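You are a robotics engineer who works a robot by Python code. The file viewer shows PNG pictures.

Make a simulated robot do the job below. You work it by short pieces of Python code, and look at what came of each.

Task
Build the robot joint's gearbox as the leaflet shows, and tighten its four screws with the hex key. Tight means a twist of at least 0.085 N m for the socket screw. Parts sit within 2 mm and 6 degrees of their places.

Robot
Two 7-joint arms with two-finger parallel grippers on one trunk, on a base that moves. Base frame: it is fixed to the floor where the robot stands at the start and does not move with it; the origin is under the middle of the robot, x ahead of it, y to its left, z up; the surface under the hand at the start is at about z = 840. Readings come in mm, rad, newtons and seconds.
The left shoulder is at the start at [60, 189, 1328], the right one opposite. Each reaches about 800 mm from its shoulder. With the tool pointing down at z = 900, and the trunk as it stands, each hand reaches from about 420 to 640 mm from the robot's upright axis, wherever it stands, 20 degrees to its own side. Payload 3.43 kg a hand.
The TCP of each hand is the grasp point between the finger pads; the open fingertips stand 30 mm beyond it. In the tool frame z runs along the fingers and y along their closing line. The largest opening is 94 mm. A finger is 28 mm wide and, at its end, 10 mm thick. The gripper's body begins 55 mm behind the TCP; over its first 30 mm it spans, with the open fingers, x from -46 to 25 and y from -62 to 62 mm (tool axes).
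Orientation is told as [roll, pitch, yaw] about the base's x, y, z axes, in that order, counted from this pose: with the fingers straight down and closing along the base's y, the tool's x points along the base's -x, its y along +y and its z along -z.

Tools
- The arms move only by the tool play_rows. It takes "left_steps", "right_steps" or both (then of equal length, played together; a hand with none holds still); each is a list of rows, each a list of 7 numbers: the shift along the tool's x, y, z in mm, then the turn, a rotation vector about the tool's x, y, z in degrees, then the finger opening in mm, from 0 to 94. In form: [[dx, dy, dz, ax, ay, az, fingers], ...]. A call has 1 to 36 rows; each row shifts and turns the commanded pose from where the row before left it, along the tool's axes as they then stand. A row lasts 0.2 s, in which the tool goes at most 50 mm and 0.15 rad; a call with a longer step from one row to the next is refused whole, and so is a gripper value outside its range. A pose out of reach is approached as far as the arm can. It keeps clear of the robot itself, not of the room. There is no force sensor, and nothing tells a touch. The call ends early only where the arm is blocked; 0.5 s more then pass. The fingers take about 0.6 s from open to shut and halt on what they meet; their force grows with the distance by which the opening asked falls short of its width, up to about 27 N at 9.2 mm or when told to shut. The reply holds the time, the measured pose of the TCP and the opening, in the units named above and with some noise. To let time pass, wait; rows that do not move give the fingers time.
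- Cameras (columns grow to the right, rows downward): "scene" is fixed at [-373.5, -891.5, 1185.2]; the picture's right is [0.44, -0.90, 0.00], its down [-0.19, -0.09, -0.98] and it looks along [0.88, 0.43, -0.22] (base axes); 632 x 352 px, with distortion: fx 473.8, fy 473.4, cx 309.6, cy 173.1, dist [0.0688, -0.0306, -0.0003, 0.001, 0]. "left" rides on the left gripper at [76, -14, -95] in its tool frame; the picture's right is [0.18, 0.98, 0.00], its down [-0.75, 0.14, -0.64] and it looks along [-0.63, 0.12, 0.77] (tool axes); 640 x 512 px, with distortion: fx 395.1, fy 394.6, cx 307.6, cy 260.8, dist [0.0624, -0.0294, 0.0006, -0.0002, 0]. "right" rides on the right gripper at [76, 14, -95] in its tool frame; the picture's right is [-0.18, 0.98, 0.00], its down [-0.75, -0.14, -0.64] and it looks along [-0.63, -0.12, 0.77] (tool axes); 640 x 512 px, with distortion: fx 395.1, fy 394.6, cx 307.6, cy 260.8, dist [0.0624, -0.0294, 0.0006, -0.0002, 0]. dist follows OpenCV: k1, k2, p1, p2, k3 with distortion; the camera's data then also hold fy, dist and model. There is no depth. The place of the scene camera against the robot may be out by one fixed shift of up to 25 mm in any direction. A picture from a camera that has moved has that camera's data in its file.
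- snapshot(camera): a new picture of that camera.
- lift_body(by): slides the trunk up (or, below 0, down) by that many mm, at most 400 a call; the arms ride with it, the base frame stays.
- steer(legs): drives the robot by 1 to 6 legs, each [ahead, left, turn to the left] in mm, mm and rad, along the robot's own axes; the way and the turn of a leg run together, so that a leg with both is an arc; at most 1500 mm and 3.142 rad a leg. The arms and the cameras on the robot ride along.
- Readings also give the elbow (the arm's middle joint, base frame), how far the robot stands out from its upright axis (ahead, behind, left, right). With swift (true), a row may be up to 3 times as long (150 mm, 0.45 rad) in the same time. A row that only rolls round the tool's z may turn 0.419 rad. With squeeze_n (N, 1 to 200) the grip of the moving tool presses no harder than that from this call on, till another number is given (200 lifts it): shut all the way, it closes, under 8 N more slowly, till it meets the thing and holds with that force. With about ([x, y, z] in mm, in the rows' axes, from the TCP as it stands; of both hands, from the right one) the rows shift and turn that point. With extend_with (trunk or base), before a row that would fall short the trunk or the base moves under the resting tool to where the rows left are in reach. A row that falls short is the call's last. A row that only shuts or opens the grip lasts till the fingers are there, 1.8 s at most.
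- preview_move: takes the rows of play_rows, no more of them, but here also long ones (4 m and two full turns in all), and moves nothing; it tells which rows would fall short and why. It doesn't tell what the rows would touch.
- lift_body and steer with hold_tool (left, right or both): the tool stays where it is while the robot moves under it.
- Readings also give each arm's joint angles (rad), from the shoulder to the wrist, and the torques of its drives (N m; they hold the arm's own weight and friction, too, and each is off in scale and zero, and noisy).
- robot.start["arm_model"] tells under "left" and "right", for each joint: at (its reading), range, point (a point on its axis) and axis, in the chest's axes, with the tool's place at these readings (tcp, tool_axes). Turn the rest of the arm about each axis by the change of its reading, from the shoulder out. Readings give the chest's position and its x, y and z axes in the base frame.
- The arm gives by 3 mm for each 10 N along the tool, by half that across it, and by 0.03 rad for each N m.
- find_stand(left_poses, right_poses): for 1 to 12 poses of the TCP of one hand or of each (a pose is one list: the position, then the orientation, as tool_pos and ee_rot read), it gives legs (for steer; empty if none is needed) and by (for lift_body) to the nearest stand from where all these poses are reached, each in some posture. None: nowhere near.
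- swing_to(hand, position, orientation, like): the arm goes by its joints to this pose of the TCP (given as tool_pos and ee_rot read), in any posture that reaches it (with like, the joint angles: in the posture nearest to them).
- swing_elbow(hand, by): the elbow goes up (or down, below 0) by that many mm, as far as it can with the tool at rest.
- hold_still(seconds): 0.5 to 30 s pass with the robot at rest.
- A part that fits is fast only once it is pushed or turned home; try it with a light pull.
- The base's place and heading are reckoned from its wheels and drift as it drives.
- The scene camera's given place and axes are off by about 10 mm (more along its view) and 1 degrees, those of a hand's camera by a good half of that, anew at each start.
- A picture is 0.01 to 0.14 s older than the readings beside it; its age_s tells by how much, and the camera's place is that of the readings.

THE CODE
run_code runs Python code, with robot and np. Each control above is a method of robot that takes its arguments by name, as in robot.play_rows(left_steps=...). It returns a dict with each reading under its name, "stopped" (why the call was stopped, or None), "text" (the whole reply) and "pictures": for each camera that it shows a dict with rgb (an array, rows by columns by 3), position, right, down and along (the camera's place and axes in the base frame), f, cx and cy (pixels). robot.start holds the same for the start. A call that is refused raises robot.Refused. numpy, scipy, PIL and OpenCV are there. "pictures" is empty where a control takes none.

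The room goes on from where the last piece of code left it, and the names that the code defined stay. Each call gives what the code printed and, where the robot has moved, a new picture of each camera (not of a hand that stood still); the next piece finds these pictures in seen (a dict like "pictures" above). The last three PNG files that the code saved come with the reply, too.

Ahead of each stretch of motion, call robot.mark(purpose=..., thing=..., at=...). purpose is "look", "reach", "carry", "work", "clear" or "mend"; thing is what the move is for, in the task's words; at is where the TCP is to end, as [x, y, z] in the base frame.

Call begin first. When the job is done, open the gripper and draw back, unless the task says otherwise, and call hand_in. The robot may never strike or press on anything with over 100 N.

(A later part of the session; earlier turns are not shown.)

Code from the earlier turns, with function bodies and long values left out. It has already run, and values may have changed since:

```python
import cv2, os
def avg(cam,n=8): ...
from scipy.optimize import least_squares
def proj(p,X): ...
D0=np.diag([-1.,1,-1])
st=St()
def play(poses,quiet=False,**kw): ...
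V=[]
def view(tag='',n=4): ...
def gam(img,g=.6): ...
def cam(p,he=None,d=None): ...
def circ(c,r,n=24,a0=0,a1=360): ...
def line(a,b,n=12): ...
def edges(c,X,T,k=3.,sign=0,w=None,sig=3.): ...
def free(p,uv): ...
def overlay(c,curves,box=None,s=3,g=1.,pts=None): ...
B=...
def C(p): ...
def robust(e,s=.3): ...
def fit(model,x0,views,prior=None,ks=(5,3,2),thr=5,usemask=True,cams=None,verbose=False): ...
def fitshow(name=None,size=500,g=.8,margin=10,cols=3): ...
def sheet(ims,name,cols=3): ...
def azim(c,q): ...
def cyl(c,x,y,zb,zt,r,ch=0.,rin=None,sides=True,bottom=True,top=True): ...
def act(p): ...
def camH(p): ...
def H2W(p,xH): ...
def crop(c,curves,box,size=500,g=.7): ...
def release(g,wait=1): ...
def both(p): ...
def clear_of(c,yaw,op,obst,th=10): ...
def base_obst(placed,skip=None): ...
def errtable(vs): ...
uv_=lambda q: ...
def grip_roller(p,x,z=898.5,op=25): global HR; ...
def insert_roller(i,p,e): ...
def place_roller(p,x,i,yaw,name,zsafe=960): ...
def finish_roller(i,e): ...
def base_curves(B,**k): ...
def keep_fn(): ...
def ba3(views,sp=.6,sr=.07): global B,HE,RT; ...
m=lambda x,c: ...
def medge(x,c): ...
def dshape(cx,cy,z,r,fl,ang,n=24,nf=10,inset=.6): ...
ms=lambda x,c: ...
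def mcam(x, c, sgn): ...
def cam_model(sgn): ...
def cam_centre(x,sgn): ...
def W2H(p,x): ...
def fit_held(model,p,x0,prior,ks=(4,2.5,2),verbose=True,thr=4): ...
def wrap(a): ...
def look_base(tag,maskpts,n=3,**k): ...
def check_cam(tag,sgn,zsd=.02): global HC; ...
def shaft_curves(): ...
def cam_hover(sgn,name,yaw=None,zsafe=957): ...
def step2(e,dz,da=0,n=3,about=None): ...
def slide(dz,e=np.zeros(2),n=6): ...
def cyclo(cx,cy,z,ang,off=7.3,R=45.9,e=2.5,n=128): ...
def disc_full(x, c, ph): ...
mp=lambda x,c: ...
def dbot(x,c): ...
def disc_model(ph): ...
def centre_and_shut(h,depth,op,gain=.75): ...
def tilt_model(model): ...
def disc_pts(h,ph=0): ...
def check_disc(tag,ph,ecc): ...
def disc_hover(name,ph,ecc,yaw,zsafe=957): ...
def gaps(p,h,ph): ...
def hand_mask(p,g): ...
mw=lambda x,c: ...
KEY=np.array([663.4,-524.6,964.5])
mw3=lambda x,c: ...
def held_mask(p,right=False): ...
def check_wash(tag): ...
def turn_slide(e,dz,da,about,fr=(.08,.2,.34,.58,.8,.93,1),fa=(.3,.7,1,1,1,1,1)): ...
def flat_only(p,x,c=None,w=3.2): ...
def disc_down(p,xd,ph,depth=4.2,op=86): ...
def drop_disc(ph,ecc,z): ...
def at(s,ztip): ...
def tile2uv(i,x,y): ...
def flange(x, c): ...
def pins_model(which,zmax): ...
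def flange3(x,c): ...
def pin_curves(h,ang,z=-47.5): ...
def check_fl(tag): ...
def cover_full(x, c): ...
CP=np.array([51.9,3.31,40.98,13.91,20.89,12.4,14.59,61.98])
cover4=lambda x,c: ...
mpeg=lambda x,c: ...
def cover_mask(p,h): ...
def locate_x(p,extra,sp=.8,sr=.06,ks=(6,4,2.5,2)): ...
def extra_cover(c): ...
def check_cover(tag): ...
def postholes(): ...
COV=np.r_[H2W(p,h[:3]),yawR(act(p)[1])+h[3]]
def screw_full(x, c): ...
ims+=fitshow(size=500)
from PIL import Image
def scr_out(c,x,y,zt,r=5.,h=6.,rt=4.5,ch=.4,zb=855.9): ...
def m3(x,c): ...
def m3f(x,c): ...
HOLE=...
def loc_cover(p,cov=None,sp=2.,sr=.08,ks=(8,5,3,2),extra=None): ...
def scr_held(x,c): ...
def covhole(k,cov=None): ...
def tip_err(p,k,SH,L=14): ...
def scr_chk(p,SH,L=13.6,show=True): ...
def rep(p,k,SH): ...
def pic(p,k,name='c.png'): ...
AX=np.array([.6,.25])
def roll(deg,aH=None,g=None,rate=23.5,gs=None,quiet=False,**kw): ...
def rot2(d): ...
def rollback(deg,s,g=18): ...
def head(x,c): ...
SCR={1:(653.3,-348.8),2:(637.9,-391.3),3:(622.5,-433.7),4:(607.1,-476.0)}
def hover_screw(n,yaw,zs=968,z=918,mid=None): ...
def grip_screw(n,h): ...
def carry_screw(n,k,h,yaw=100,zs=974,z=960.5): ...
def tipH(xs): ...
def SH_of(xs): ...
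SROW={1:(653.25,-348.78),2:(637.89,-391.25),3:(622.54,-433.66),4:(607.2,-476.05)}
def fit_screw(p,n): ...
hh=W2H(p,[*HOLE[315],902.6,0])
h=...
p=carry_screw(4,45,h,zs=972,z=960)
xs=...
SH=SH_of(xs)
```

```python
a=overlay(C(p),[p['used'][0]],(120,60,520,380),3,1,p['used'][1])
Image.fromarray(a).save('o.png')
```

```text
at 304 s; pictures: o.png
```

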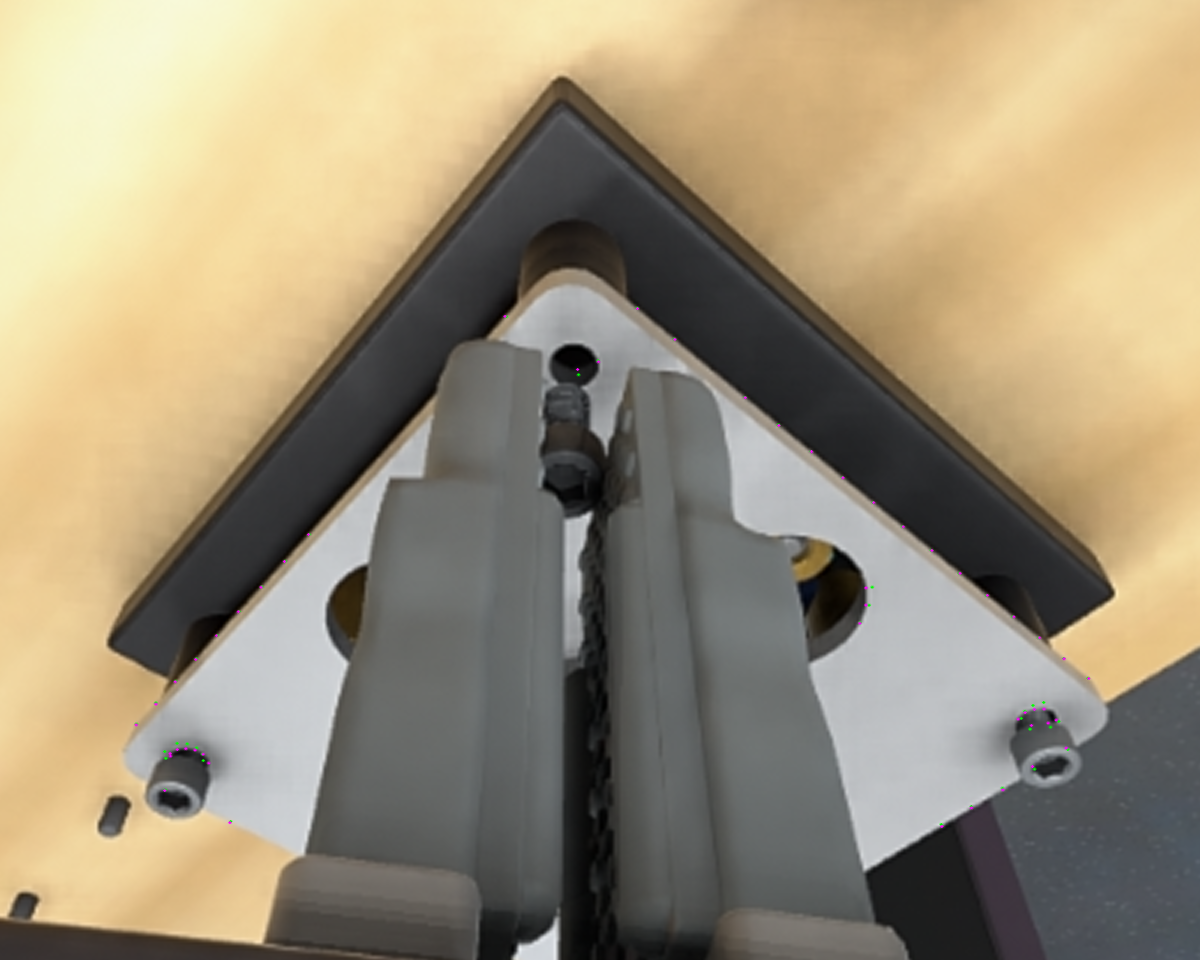

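```python
def sq_outline(c,cen,ang,half,zt,zb,ext,n=24,both_=False):
    out=[]
    for i in range(4):
        a=np.radians(ang+90*i); d=np.array([np.cos(a),np.sin(a),0]); e=np.array([-d[1],d[0],0]); o=np.array([cen[0],cen[1],0.])+half*d
        f=(c['position']-o)@d
        if abs(f)<6 and f>-1: continue
        z=zb if f>0 else zt
        out.append(line(o-ext*e+[0,0,z],o+ext*e+[0,0,z],n))
    return out
def hidden_by_cover(c,X,z=902.6,half=63.5):
    t=(z-X[:,2])/(c['position'][2]-X[:,2]); Q=X+t[:,None]*(c['position']-X); q=(Q[:,:2]-COV[:2])@rot2(COV[3])
    return (X[:,2]<897)&(np.abs(q).max(1)<half+3)
DONE=[135,225,315]
def scene_model(c,hole=None,base=True):
    o=np.array(COV[:3]); out=sq_outline(c,COV,COV[3],CP[7],COV[2],COV[2]-4,52)
    for i in range(4):
        a=np.radians(COV[3]+90*i); out.append(circ(o+CP[2]*np.array([np.cos(a),np.sin(a),0]),CP[3],36))
    out+=cyl(c,o[0],o[1],o[2],o[2]+CP[5],CP[4],0,None,sides=False)
    if base: out+=sq_outline(c,B,B[3],BH,BZ[0],BZ[1],66)
    X=np.vstack([a[0] for a in out]); T=np.vstack([a[1] for a in out]); ok=~hidden_by_cover(c,X)
    # hidden by the boss
    t=np.clip((915-X[:,2])/(c['position'][2]-X[:,2]),0,1); Q=X+t[:,None]*(c['position']-X)
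    ok&=~((np.linalg.norm(Q[:,:2]-o[:2],axis=1)<23)&(np.linalg.norm(X[:,:2]-o[:2],axis=1)>22))
    return X[ok],T[ok]
```

```text
at 304 s; pictures: none, as the robot has not moved
```

```python
BH=70.; BZ=[870.2,856.2]
def loc2(p,extra=None,base=True,sp=1.5,sr=.08,ks=(7,4,2.5,2),reset=True,thr=6):
    d0=np.r_[both(p),0,0,0]
    if reset or 'd' not in p: p['d']=d0.copy()
    for k in ks:
        c=C(p); X2,T2=scene_model(c,base=base); okm=free(p,proj(c,X2))
        if extra:
            m=extra(c); Xe=np.vstack([a[0] for a in m]); X2=np.vstack([X2,Xe]); T2=np.vstack([T2]+[a[1] for a in m]); okm=np.r_[okm,np.ones(len(Xe),bool)]
        q2,n2,s=edges(c,X2,T2,k); ok=(s>thr)&okm; XX=X2[ok]; qq=q2[ok]; nn=n2[ok]
        f=least_squares(lambda d:np.r_[robust(((proj(cam(p,d=d),XX)-qq)*nn).sum(1))/.5,(d-d0)[:3]/sp,d[3:]/sr],p['d'],method='lm'); p['d']=f.x
    p['used']=(XX,qq); p['sd']=np.sqrt(np.diag(np.linalg.inv(f.jac.T@f.jac)))[:3]; p['rms']=np.sqrt(np.mean(f.fun[:-6]**2))*.5
    return p['d']
vs=[q for q in V if q['tag'] in('hov_h135','h135e','s1_turn1','s1_back1','s2_turn1','hov_h315','h315e','s3_turn1')]
for q in vs:
    d1=q['d'].copy(); loc2(q,base=False); print(q['tag'],q['d'][:3]-d1[:3],'%.2f'%q['rms'],q['sd'])
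def mb(x,c):
    m=sq_outline(c,x[:2],x[2],x[3],x[4],x[5],66,40); X=np.vstack([a[0] for a in m]); T=np.vstack([a[1] for a in m])
    key=id(c)
    if key not in mb.k: mb.k[key]=(~hidden_by_cover(c,X),len(X))
    return [(X[mb.k[key][0]],T[mb.k[key][0]])]
mb.k={}
xb=fit(mb,[B[0],B[1],B[3],70,870.2,856.2],vs,prior=[1,1,.3,.5,1,1],ks=(3,2),verbose=True)
```

```text
hov_h135 [-0.08 -0.   -0.05] 0.26 [0.06 0.08 0.14]
h135e [-0.13  0.03 -0.19] 0.30 [0.06 0.06 0.13]
s1_turn1 [-0.72 -0.26 -0.73] 0.39 [0.17 0.11 0.23]
s1_back1 [-0.19  0.05 -0.18] 0.37 [0.06 0.07 0.13]
s2_turn1 [0.02 0.06 0.05] 0.33 [0.06 0.05 0.11]
hov_h315 [ 0.09  0.1  -0.13] 0.30 [0.08 0.08 0.16]
h315e [ 0.07  0.14 -0.18] 0.34 [0.06 0.08 0.15]
s3_turn1 [-0.04  0.01 -0.05] 0.23 [0.06 0.06 0.1 ]
fit [ 452.34 -403.05 -110.15   69.47  870.    856.98] +- [0.04 0.05 0.03 0.05 0.18 0.31] rms 0.44 [24, 23, 56, 22, 22, 27, 28, 0]
at 304 s; pictures: none, as the robot has not moved
```

```python
def ex45(c):
    a=azim(c,covhole(45)); return [circ((*covhole(45),902.6),3.31,16,a-110,a+110)]
loc2(p,ex45,base=False); print(p['rms'],p['sd'],act(p)[0],p['d'])
def tip_err(p,k,SH,L=14):
    w=H2W(p,SH-[0,0,6+L]); return w[:2]-covhole(k),w[2]
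SH=np.array([.3,.55,-26.45]); e,z=tip_err(p,45,SH); print(e,z)
Image.fromarray(overlay(C(p),[p['used'][0]],(120,60,520,380),3,1,p['used'][1])).save('o.png')
```

```text
0.34533385022083063 [0.1  0.1  0.21] [ 484.76 -470.22  957.79] [ 0.94  1.29 -1.45  0.03  0.02 -0.1 ]
[0.9  0.29] 911.340860015301
at 304 s; pictures: o.png
```

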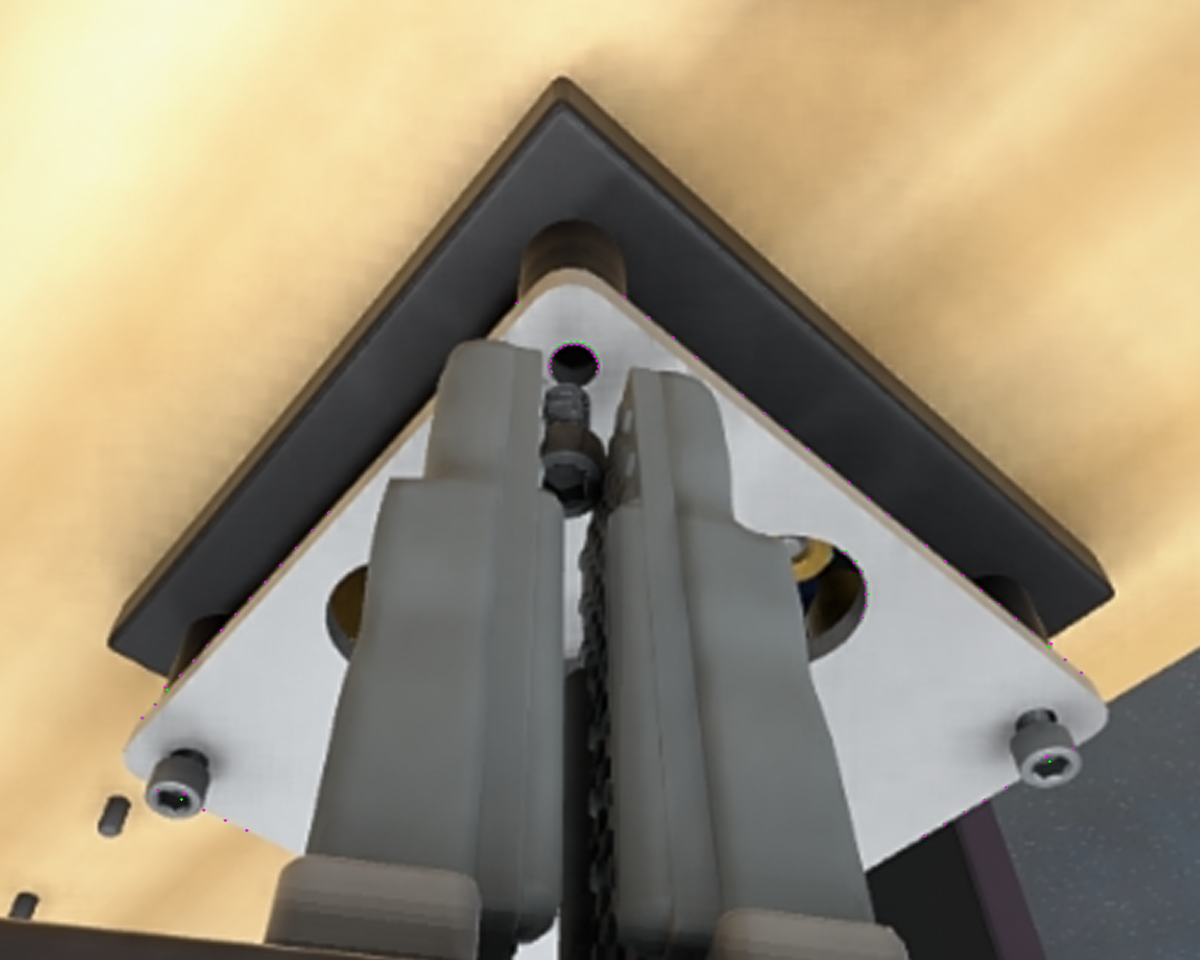

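```python
def ex45(c):
    a=azim(c,covhole(45)); return [circ((*covhole(45),902.6),3.31,10,a-60,a+60)]
def rep4(tag,name='c.png'):
    global p
    p=view(tag,5); loc2(p,ex45,base=False); e,z=tip_err(p,45,SH)
    print('e',e,'tip z %.1f'%z,'rms %.2f'%p['rms'],'act-cmd',act(p)[0]-st.p,'tq',st.r['left_joint torques']); pic(p,45,name); return e,z
step2(.7*e,5.5)
e,z=rep4('h45b')
```

```text
e [-0.6   0.12] tip z 906.1 rms 0.38 act-cmd [ 1.59 -0.85 -1.94] tq [0.42, -12.91, -6.7, -2.03, -0.1, -0.02, 0.19]
at 305 s; pictures: scene, left, c.png
```

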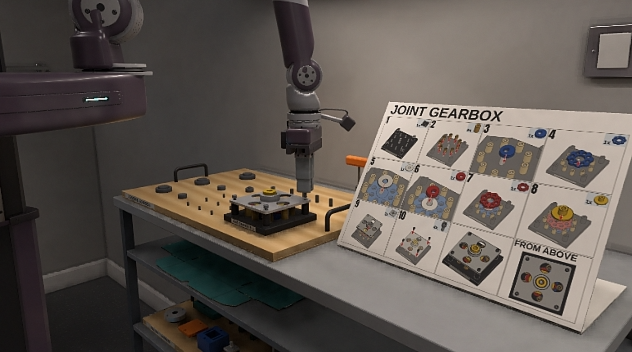

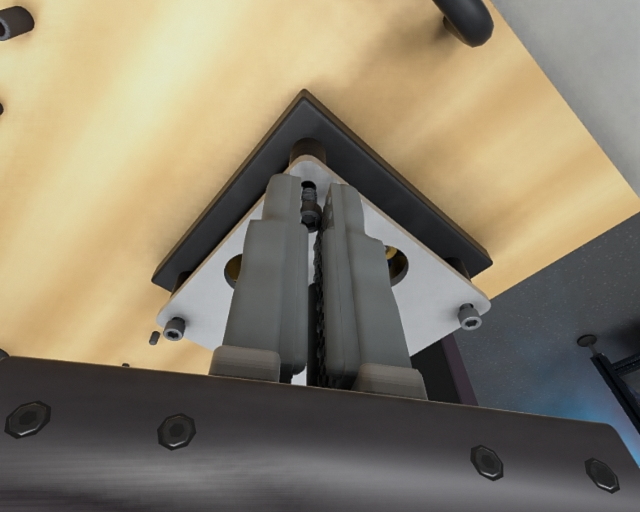

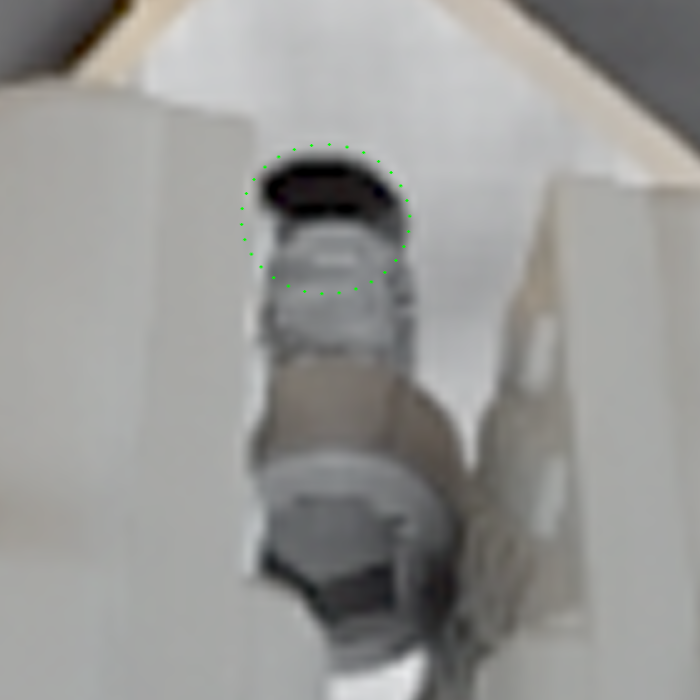

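```python
step2(np.array([-.35,-.1]),4.)
e,z=rep4('h45c')
if st.r['left_joint torques'][1]<-11.7:
    step2(.6*(e-[0,.3]),3.3); e,z=rep4('h45d','d.png')
```

```text
e [-0.98  1.  ] tip z 901.7 rms 0.36 act-cmd [ 0.83 -0.14 -2.34] tq [0.26, -12.15, -6.84, -2.24, -0.07, 0.08, 0.2]
e [-0.22  0.73] tip z 899.0 rms 0.35 act-cmd [ 0.96  0.07 -1.76] tq [0.63, -13.02, -6.69, -1.91, 0.04, -0.01, 0.14]
at 307 s; pictures: scene, left, c.png, d.png
```

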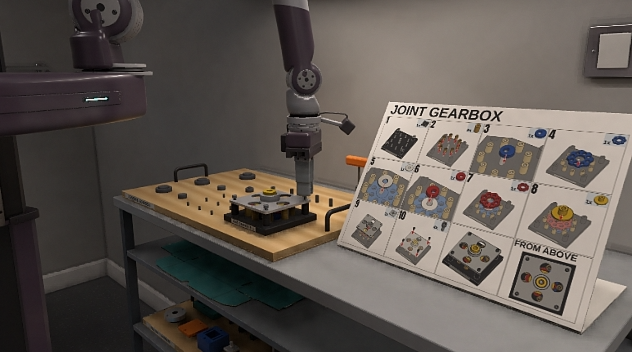

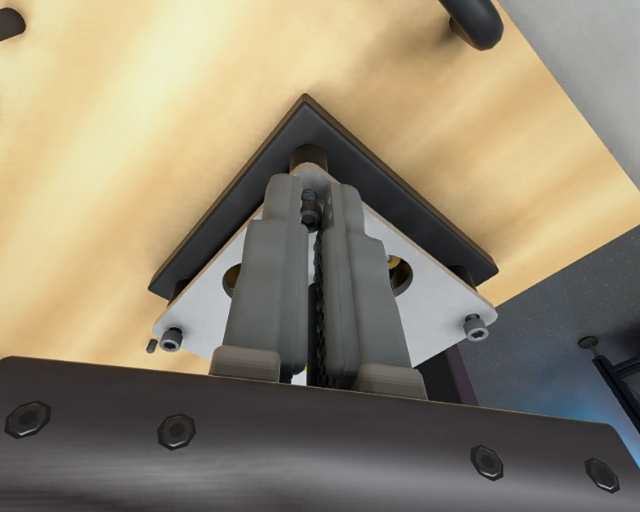

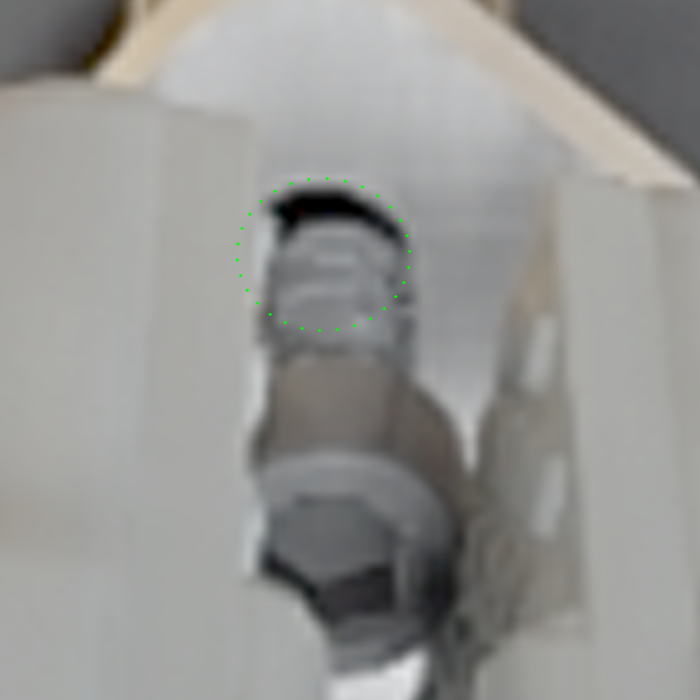

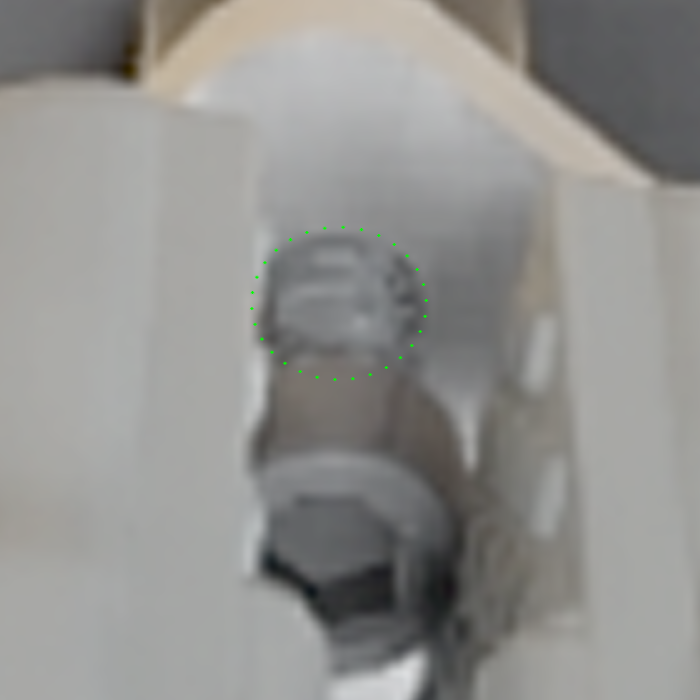

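```python
step2(np.array([-.1,.25]),4.8,n=4)
e,z=rep4('h45e')
print(W2H(p,[*covhole(45),902.6,0]),act(p)[0],st.r['left_joint angles'])
```

```text
e [-0.59  0.43] tip z 896.3 rms 0.37 act-cmd [0.51 0.07 0.31] tq [0.79, -10.31, -5.72, -2.11, -0.13, -0.04, 0.17]
[ -0.23   0.02 -40.12 -99.57] [ 483.23 -470.03  942.71] [0.656, 0.75, 0.464, 1.761, -0.005, 0.162, 2.677]
at 308 s; pictures: scene, c.png
```

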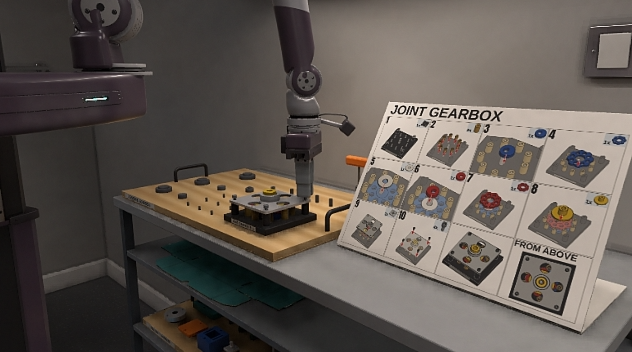

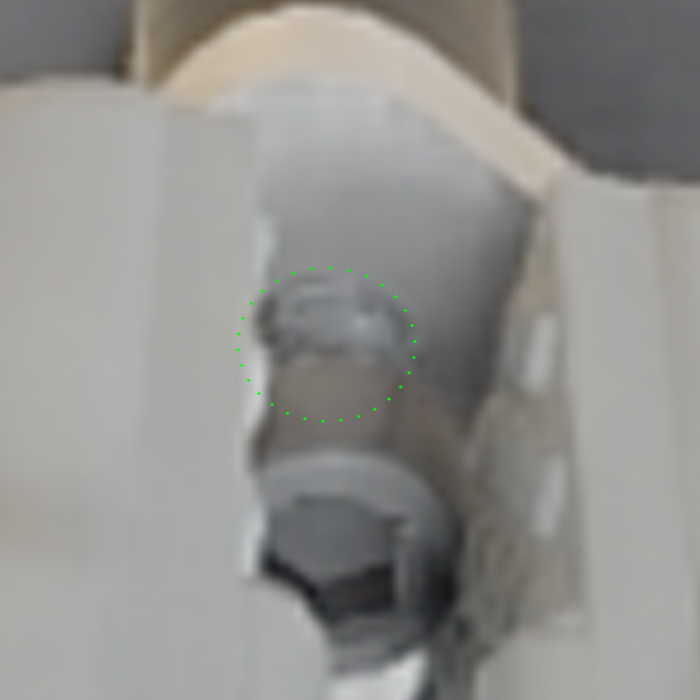

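```python
robot.mark(purpose='work',thing='screw 4',at=[float(v) for v in st.p])
roll(300,[-.4,.25])
p=view('s4_turn1',5); loc2(p,base=False); print(p['rms'],act(p)[0],act(p)[0]-st.p,W2H(p,[*covhole(45),902.6,0])); pic(p,45)
print(KEY)
```

```text
t 310.8 cmd [ 482.25 -470.16  942.4 ] 160.0 meas [483.8, -472.1, 943.3] [ -0.29   0.06 159.97] w 8.5 tq [-0.03, -11.17, -6.48, -2.74, -0.01, -0.4, 0.19] 
0.3939443245299223 [ 483.17 -470.79  941.94] [ 0.91 -0.63 -0.46] [   0.02   -0.28  -39.34 -160.38]
[ 663.4 -524.6  964.5]
at 311 s; pictures: scene, left, c.png
```

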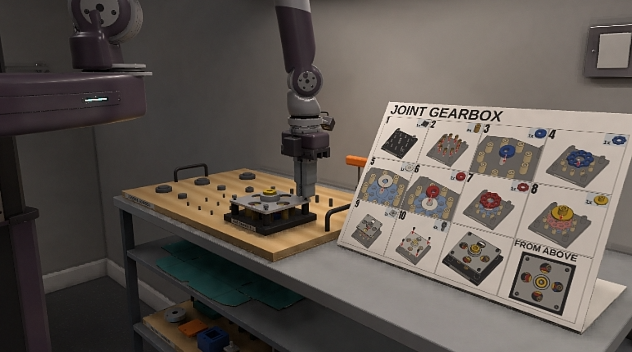

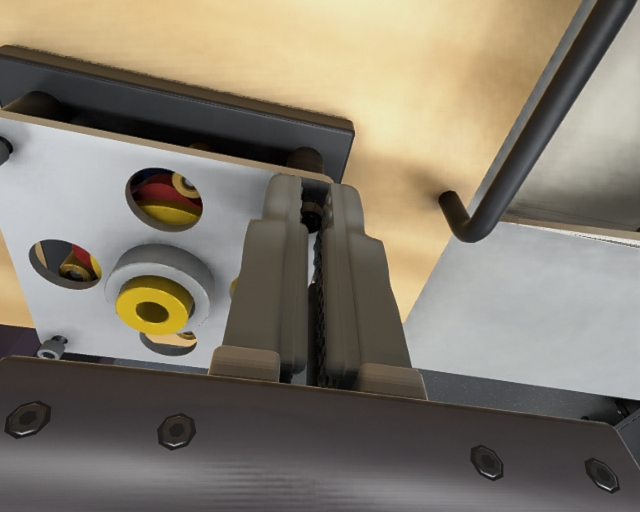

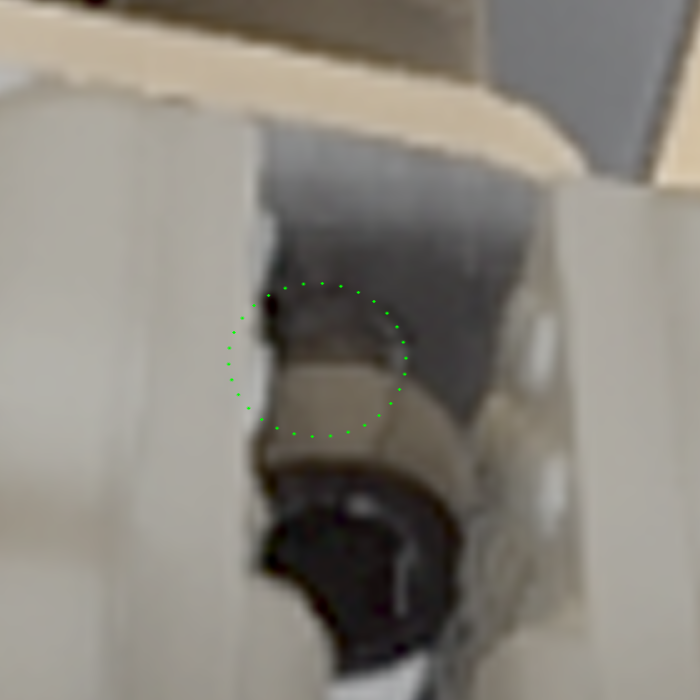

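```python
pa=p
q0=st.p.copy(); play([(q0+[0,0,2.],st.R,0),(q0+[0,0,3.6],st.R,0)],quiet=True)
p=view('s4_pull',6); loc2(p,base=False); print(p['rms'],act(p)[0],act(p)[0]-st.p,st.r['left_tool_pos'],st.r['left_joint torques'])
sheet([crop(C(q),[],(275,165,345,235),700,.4) for q in(pa,p)],'c.png',2)
def head_fit(k,tags,z0=913):
    vs=[q for q in V if q['tag'] in tags]
    for q in vs:
        x=fit(head,[*covhole(k),z0],[q],prior=[.15,.15,4],ks=(6,3,2,1.5),thr=4); print(k,q['tag'],x,fit.sd,'%.2f'%fit.rms,fit.ob[0][0].sum())
head_fit(135,['s1_back1','hov_h45','h45b','h45d','h45e'],912)
head_fit(225,['hov_h315','h315b','h315e','s4_turn1'],913)
head_fit(315,['hov_h45','h45b','h45d','h45e'],914)
```

```text
0.36830064129868495 [ 483.38 -471.1   943.52] [ 1.12 -0.94 -2.48] [482.8, -472.6, 944.4] [0.82, -13.07, -6.55, -1.74, -0.01, -0.01, 0.16]
135 s1_back1 [ 518.76 -372.74  912.09] [0.05 0.13 0.21] 0.28 58
135 hov_h45 [ 518.9  -372.74  911.8 ] [0.04 0.15 0.13] 0.29 57
135 h45b [ 518.89 -372.73  911.7 ] [0.04 0.15 0.12] 0.26 56
135 h45d [ 518.9  -372.72  911.92] [0.04 0.15 0.12] 0.21 57
135 h45e [ 518.89 -372.71  911.89] [0.04 0.15 0.11] 0.23 59
225 hov_h315 [ 421.63 -337.22  912.7 ] [0.04 0.15 0.13] 0.23 59
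225 h315b [ 421.6  -337.22  912.69] [0.04 0.15 0.12] 0.27 60
225 h315e [ 421.56 -337.2   912.89] [0.04 0.15 0.12] 0.24 60
225 s4_turn1 [ 422.04 -336.6   913.05] [0.11 0.12 0.12] 0.53 33
315 hov_h45 [ 386.24 -434.25  912.59] [0.11 0.1  0.13] 0.33 61
315 h45b [ 386.27 -434.23  912.6 ] [0.11 0.1  0.13] 0.30 60
315 h45d [ 386.26 -434.23  912.49] [0.11 0.1  0.12] 0.32 59
315 h45e [ 386.29 -434.2   912.61] [0.11 0.1  0.12] 0.32 62
at 311 s; pictures: scene, c.png
```

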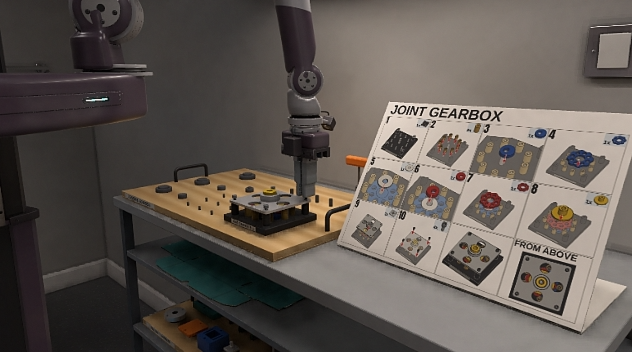

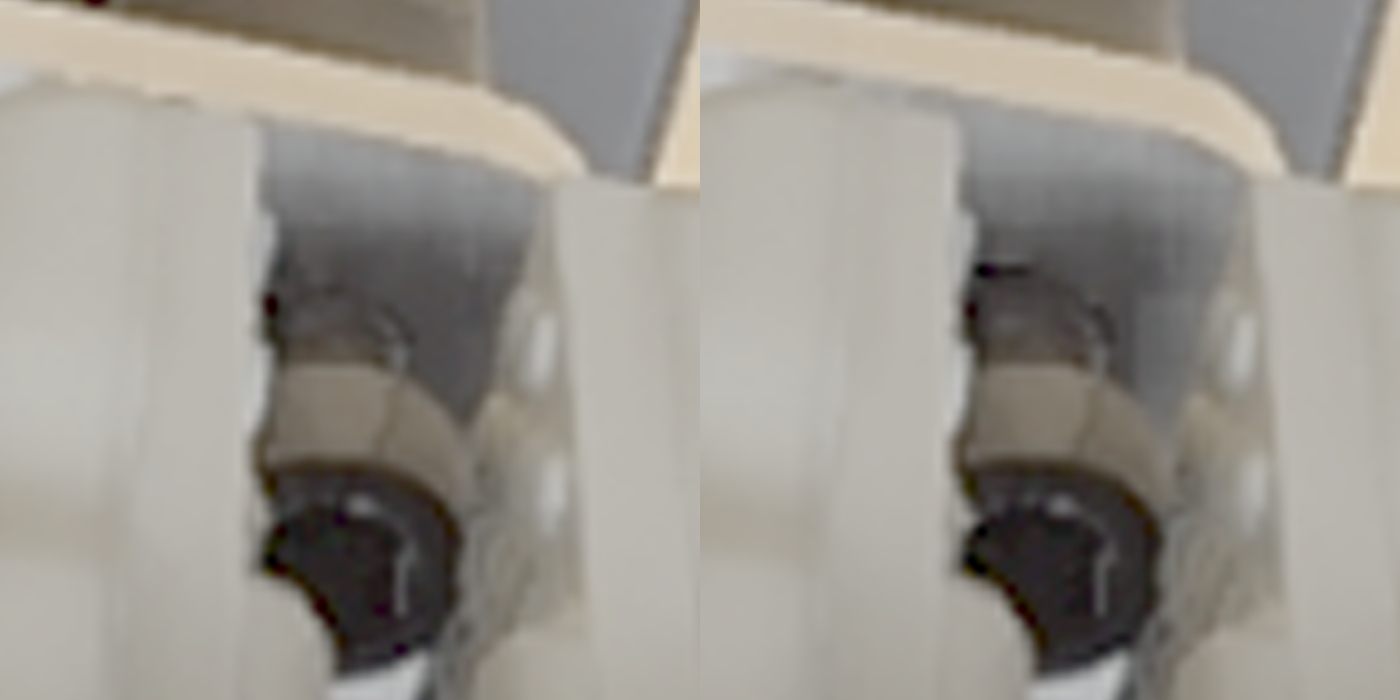

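```python
robot.mark(purpose='mend',thing='screw 4',at=[float(v) for v in st.p])
q0=st.p.copy(); play([(q0-[0,0,1.5],st.R,0),(q0-[0,0,1.5],st.R,18)],quiet=True)
p=view('s4_rel',6); loc2(p,base=False); print(p['rms'],act(p)[0],act(p)[0]-st.p)
x=fit(head,[*covhole(45),913],[p],prior=[.15,.15,4],ks=(6,3,2,1.5),thr=3); print(x,fit.sd,fit.rms)
sheet([crop(C(p),[],(275,165,345,235),700,.4)]+fitshow(None,700,.4),'c.png',2)
```

```text
0.3506736373843103 [ 484.25 -472.16  942.86] [ 2.   -2.   -1.64]
[ 483.33 -470.38  911.18] [0.15 0.06 0.26] 0.44503565432835573
at 312 s; pictures: scene, left, c.png
```

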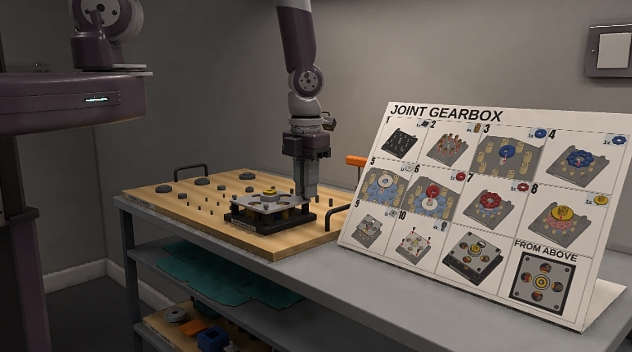

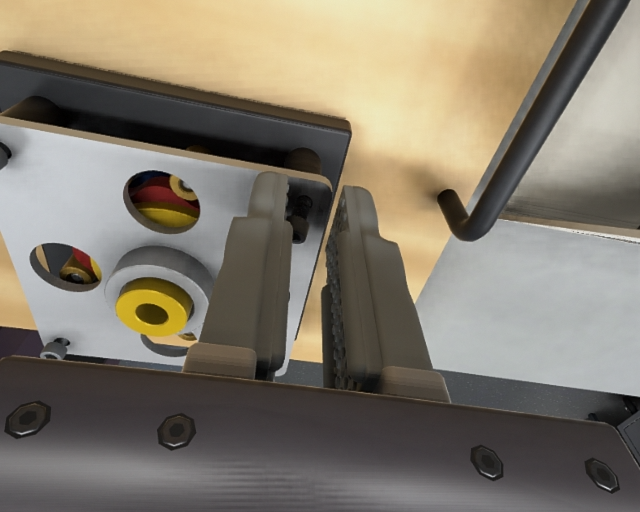

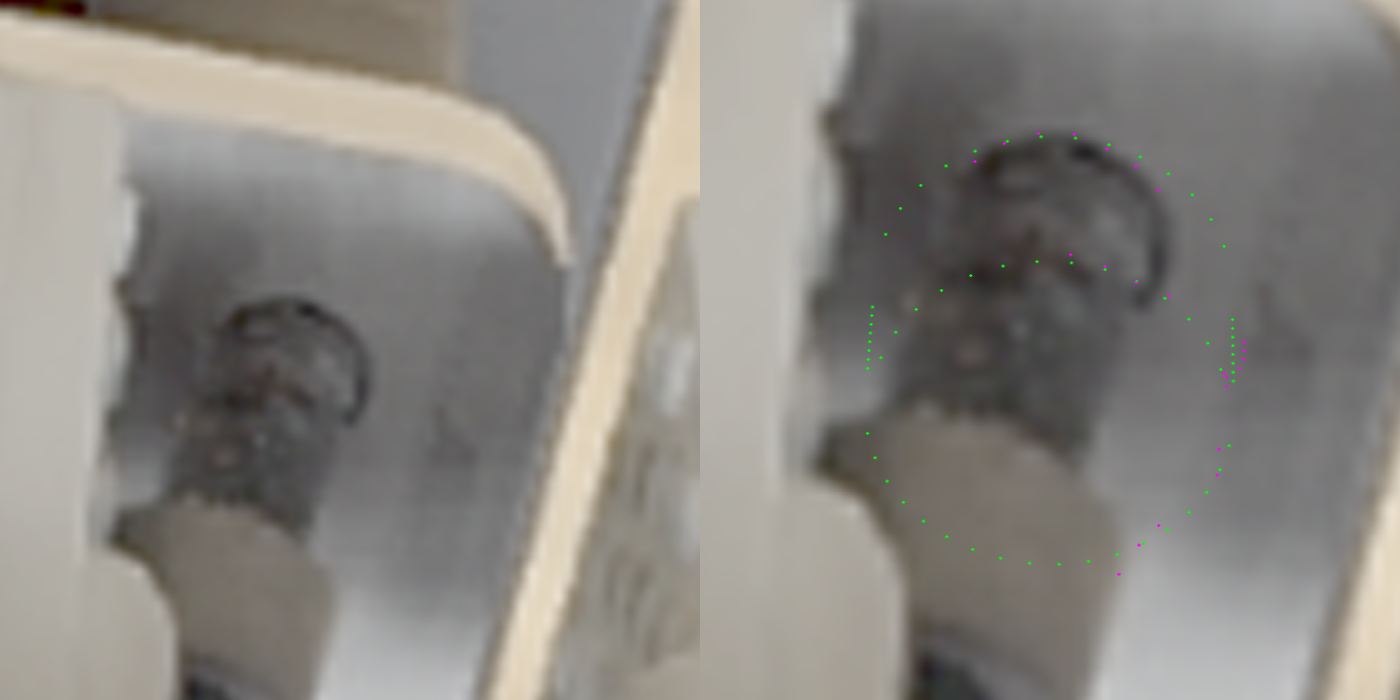

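```python
p=view('s4_rel2',8); loc2(p,base=False); print(p['rms'],act(p)[0],st.r['left_gripper_width'])
a=crop(C(p),[circ((*covhole(45),902.6),3.3,30)[0]],(265,180,345,260),900,.45)
s=avg('scene',10)
b=cv2.resize(gam(s['rgb'],.6)[170:220,280:330],(900,900),interpolation=cv2.INTER_CUBIC)
sheet([a,b],'c.png',2)
```

```text
0.35001953592181667 [ 484.25 -472.16  942.86] 17.4
at 312 s; pictures: c.png
```

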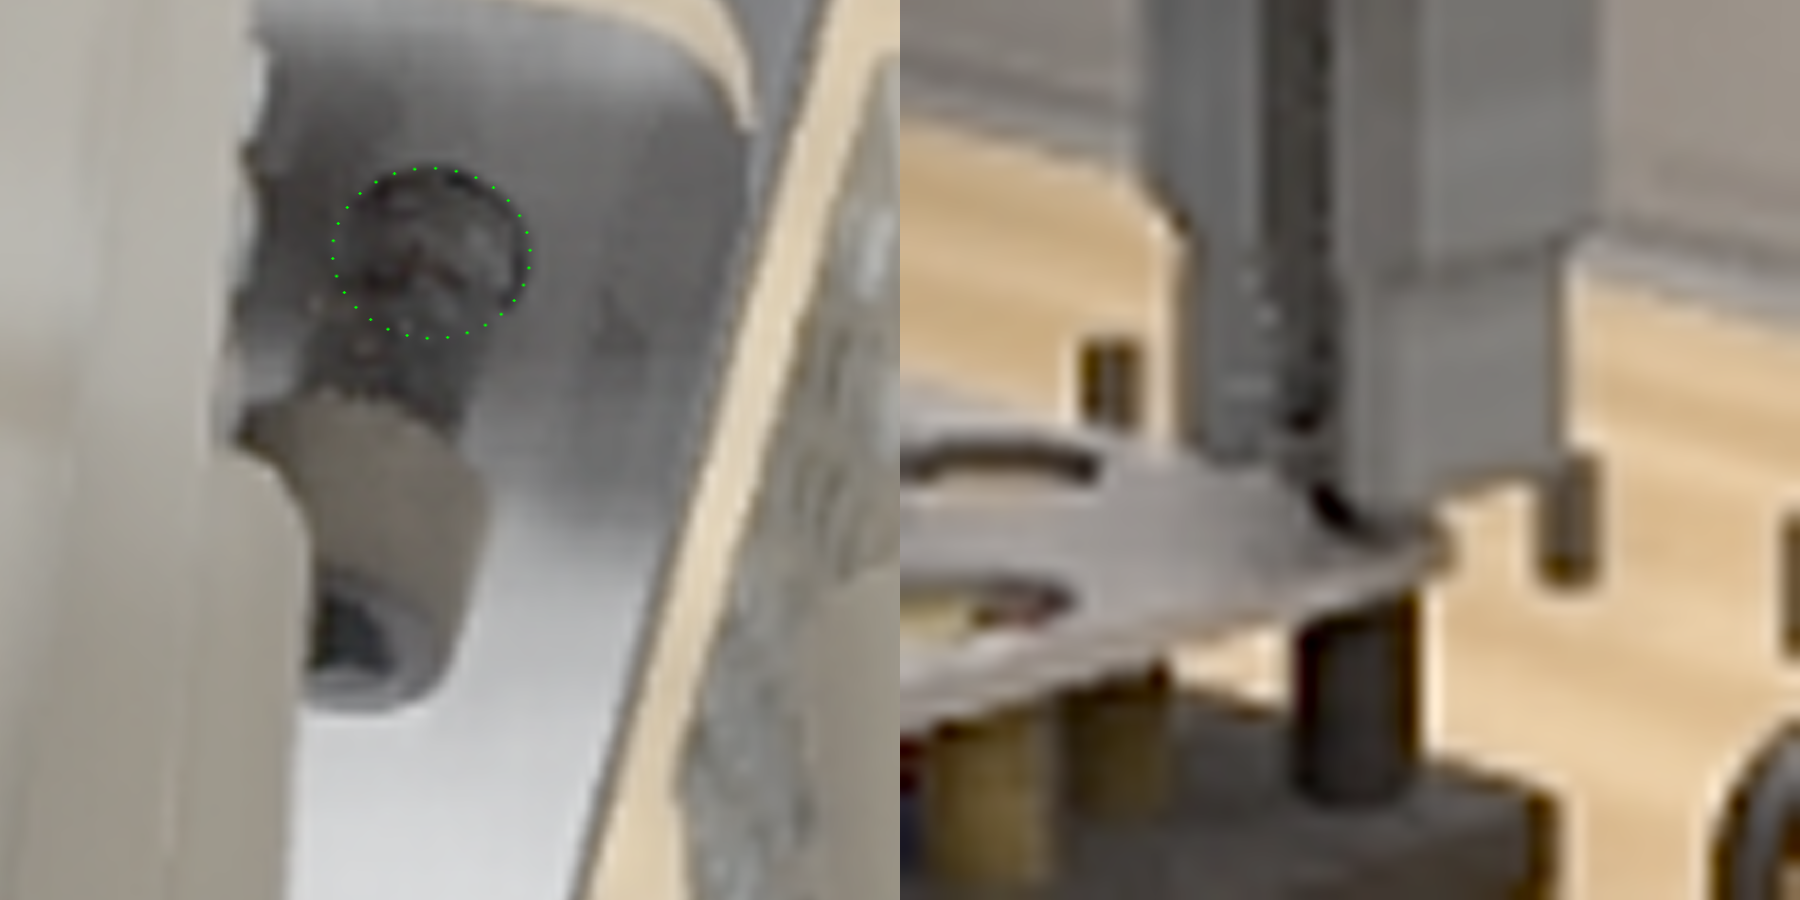

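```python
def scr_axis(c,top,u,L=13.3):
    u=u/np.linalg.norm(u); v=c['position']-top; a=v-(v@u)*u; a/=np.linalg.norm(a); b=np.cross(u,a)
    def arc(cen,r,t0,t1,n):
        t=np.radians(np.linspace(t0,t1,n))[:,None]; return cen+r*(np.cos(t)*a+np.sin(t)*b), -np.sin(t)*a+np.cos(t)*b
    o=[arc(top,4.86,100,260,16),arc(top,4.73,-70,70,14),arc(top-6*u,4.86,-80,80,16)]
    for s in(-1,1):
        o.append(line(top-5.5*u+s*4.86*b+.15*a,top-.7*u+s*4.86*b+.15*a,8)); o.append(line(top-9*u+s*2.91*b,top-15*u+s*2.91*b,8))
    return o
cH=camH(p); hh=W2H(p,[*covhole(45),902.6,0])[:3]; print(hh)
def mt(x,c):
    u=np.array([np.tan(np.radians(x[3])),np.tan(np.radians(x[4])),1.]); u/=np.linalg.norm(u)
    return scr_axis(c,np.array(x[:3])+x[5]*u,u)
best=[]
for tx in(10,20,30):
  for Lh in(16,19,22):
    x=fit(mt,[*hh,tx,-8,Lh],[p],prior=[.4,.4,.2,10,8,3],cams=[cH],ks=(5,3,2,1.5),usemask=False,thr=2.5); best.append((fit.rms,fit.ob[0][0].sum(),x)); print(tx,Lh,x,'%.2f'%fit.rms,fit.ob[0][0].sum())
x=min(best,key=lambda b:b[0]/b[1])[2]; x=fit(mt,x,[p],prior=[.4,.4,.2,10,8,3],cams=[cH],ks=(1.5,),usemask=False,thr=2.5); fitshow('c.png',900,.45,15); print(x)
```

```text
[  1.47  -1.3  -40.27]
10 16 [  2.07  -1.46 -40.35  24.26 -11.01  14.75] 0.39 58
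10 19 [  1.9   -1.44 -40.35  25.69 -11.15  14.78] 0.42 55
10 22 [  1.51  -1.37 -40.29  26.9  -11.55  18.6 ] 0.49 37
20 16 [  1.77  -1.39 -40.31  27.   -11.65  14.77] 0.41 54
20 19 [  1.53  -1.41 -40.28  27.29 -11.18  18.42] 0.48 34
20 22 [  1.76  -0.89 -40.25   9.24  -5.37  25.75] 0.49 39
30 16 [  1.58  -1.42 -40.31  46.61 -13.26  14.8 ] 0.44 49
30 19 [  1.52  -2.07 -40.29  34.63  -2.12  17.87] 0.39 40
30 22 [  1.42  -0.33 -40.22  48.15  -8.55  21.62] 0.51 29
[  2.54  -1.49 -40.4   24.75 -11.07  14.31]
at 312 s; pictures: c.png
```

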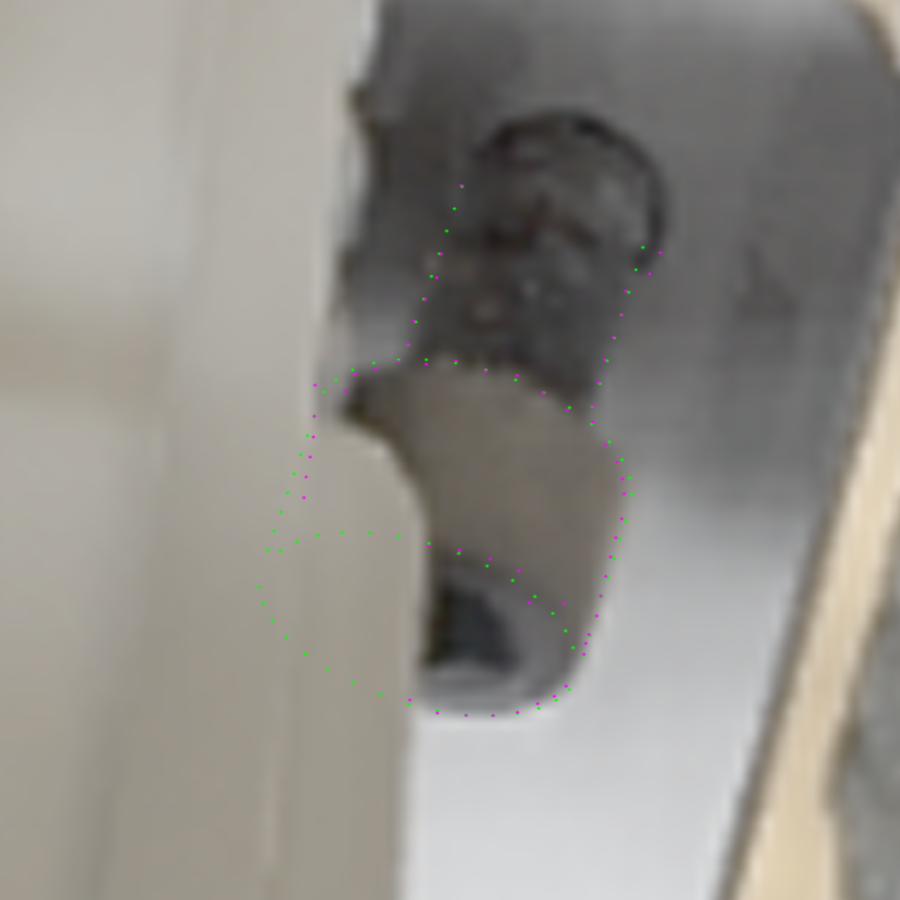

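```python
xlean=x.copy()
def mpost(x,c):
    a=azim(c,x[:2]); D=np.hypot(*(c['position'][:2]-x[:2])); al=np.degrees(np.arccos(x[2]/D)); o=[circ((x[0],x[1],870.66),x[2],20,a-75,a+75)]
    for s in(-1,1):
        t=np.radians(a+s*al); q=x[:2]+x[2]*np.array([np.cos(t),np.sin(t)]); o.append(line((*q,872),(*q,884),12))
    return o
for tags in(['hov_h45','h45b','h45c','h45d','h45e'],['s4_turn1','s4_pull','s4_rel','s4_rel2']):
    vs=[q for q in V if q['tag'] in tags]
    xp=fit(mpost,[*HOLE[45],7.9],vs,prior=[1,1,.2],ks=(3,2,1.5),thr=2.5,verbose=True); ims=fitshow(None,500,.45)[:1] if tags[0]=='hov_h45' else ims+fitshow(None,500,.45)[-1:]
print(covhole(45))
q=[q for q in V if q['tag']=='hov_h45'][0]; u=proj(C(q),np.array([[*covhole(45),902.6]]))[0]
ims.append(crop(C(q),[circ((*covhole(45),902.6),3.3,30)[0],(circ((*covhole(45),898.6),3.3,30)[0],(255,0,0))],(u[0]-14,u[1]-14,u[0]+14,u[1]+14),500,.35))
sheet(ims,'c.png',3)
```

```text
fit [ 483.14 -468.87    8.07] +- [0.02 0.04 0.02] rms 0.22 [43, 43, 43, 40, 36]
fit [ 483.24 -469.03    7.83] +- [0.05 0.03 0.03] rms 0.40 [37, 32, 32, 32]
[ 483.36 -470.28]
at 312 s; pictures: c.png
```

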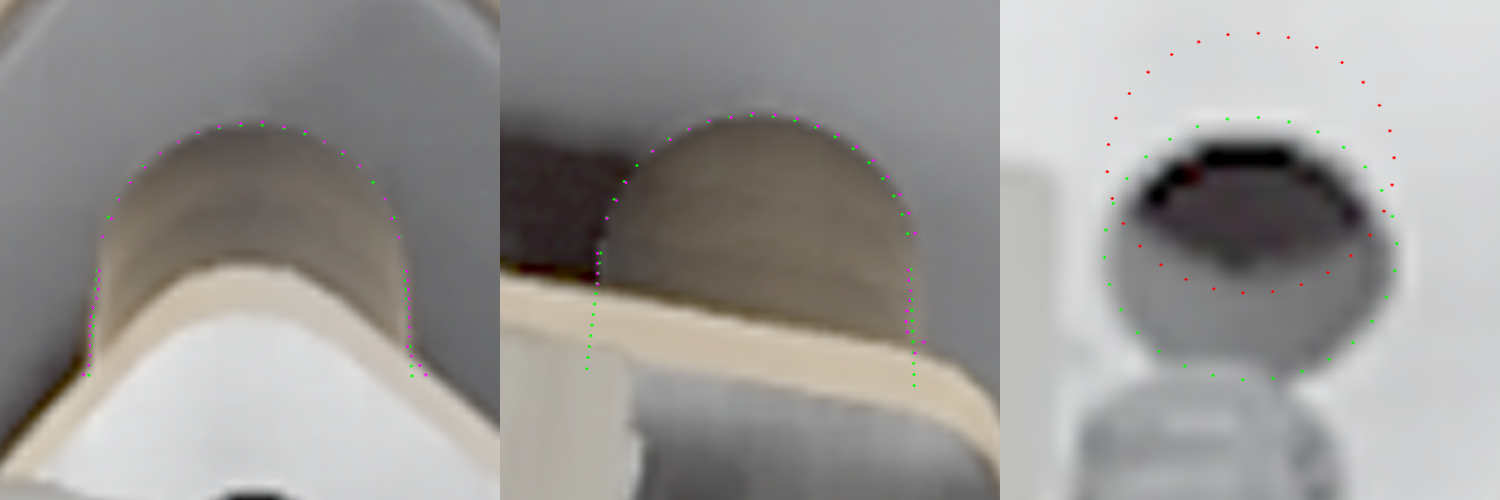

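```python
POST=np.array([483.2,-469.0]); print(W2H(p,[*POST,898.6,0]))
q0=st.p.copy(); d=st.R@D0@[0,-2.5,0]
robot.mark(purpose='mend',thing='screw 4',at=[float(v) for v in q0+d])
play([(q0+.6*d,st.R,15),(q0+d,st.R,14),(q0+d,st.R,0)],squeeze_n=10)
p=view('s4_regrip',8); loc2(p,base=False); print(p['rms'],act(p)[0],act(p)[0]-st.p,st.r['left_joint torques'])
def postH(p):
    xp=fit(mpost,[*POST,7.95],[p],prior=[1,1,.1],ks=(3,2,1.5),thr=2.5); return xp[:2],W2H(p,[xp[0],xp[1],898.6,0])[:3],W2H(p,[*covhole(45),902.6,0])[:3]
print(postH(p))
Image.fromarray(crop(C(p),[circ((*covhole(45),902.6),3.3,30)[0]],(265,180,345,260),900,.45)).save('c.png')
```

```text
[   2.06   -2.43  -44.27 -159.86]
t 313.8 cmd [ 483.11 -467.82  944.5 ] [  0.   0. 160.] meas [484.5, -469.9, 942.1] [  0.06   0.23 159.86] w 8.8  
0.3641291196727344 [ 485.2  -469.06  942.8 ] [ 2.09 -1.24 -1.7 ] [0.81, -12.62, -6.18, -1.59, -0.02, 0.2, 0.15]
(array([ 483.02, -469.33]), array([  2.07,   1.14, -44.19]), array([  1.42,   1.91, -40.19]))
at 314 s; pictures: scene, left, c.png
```

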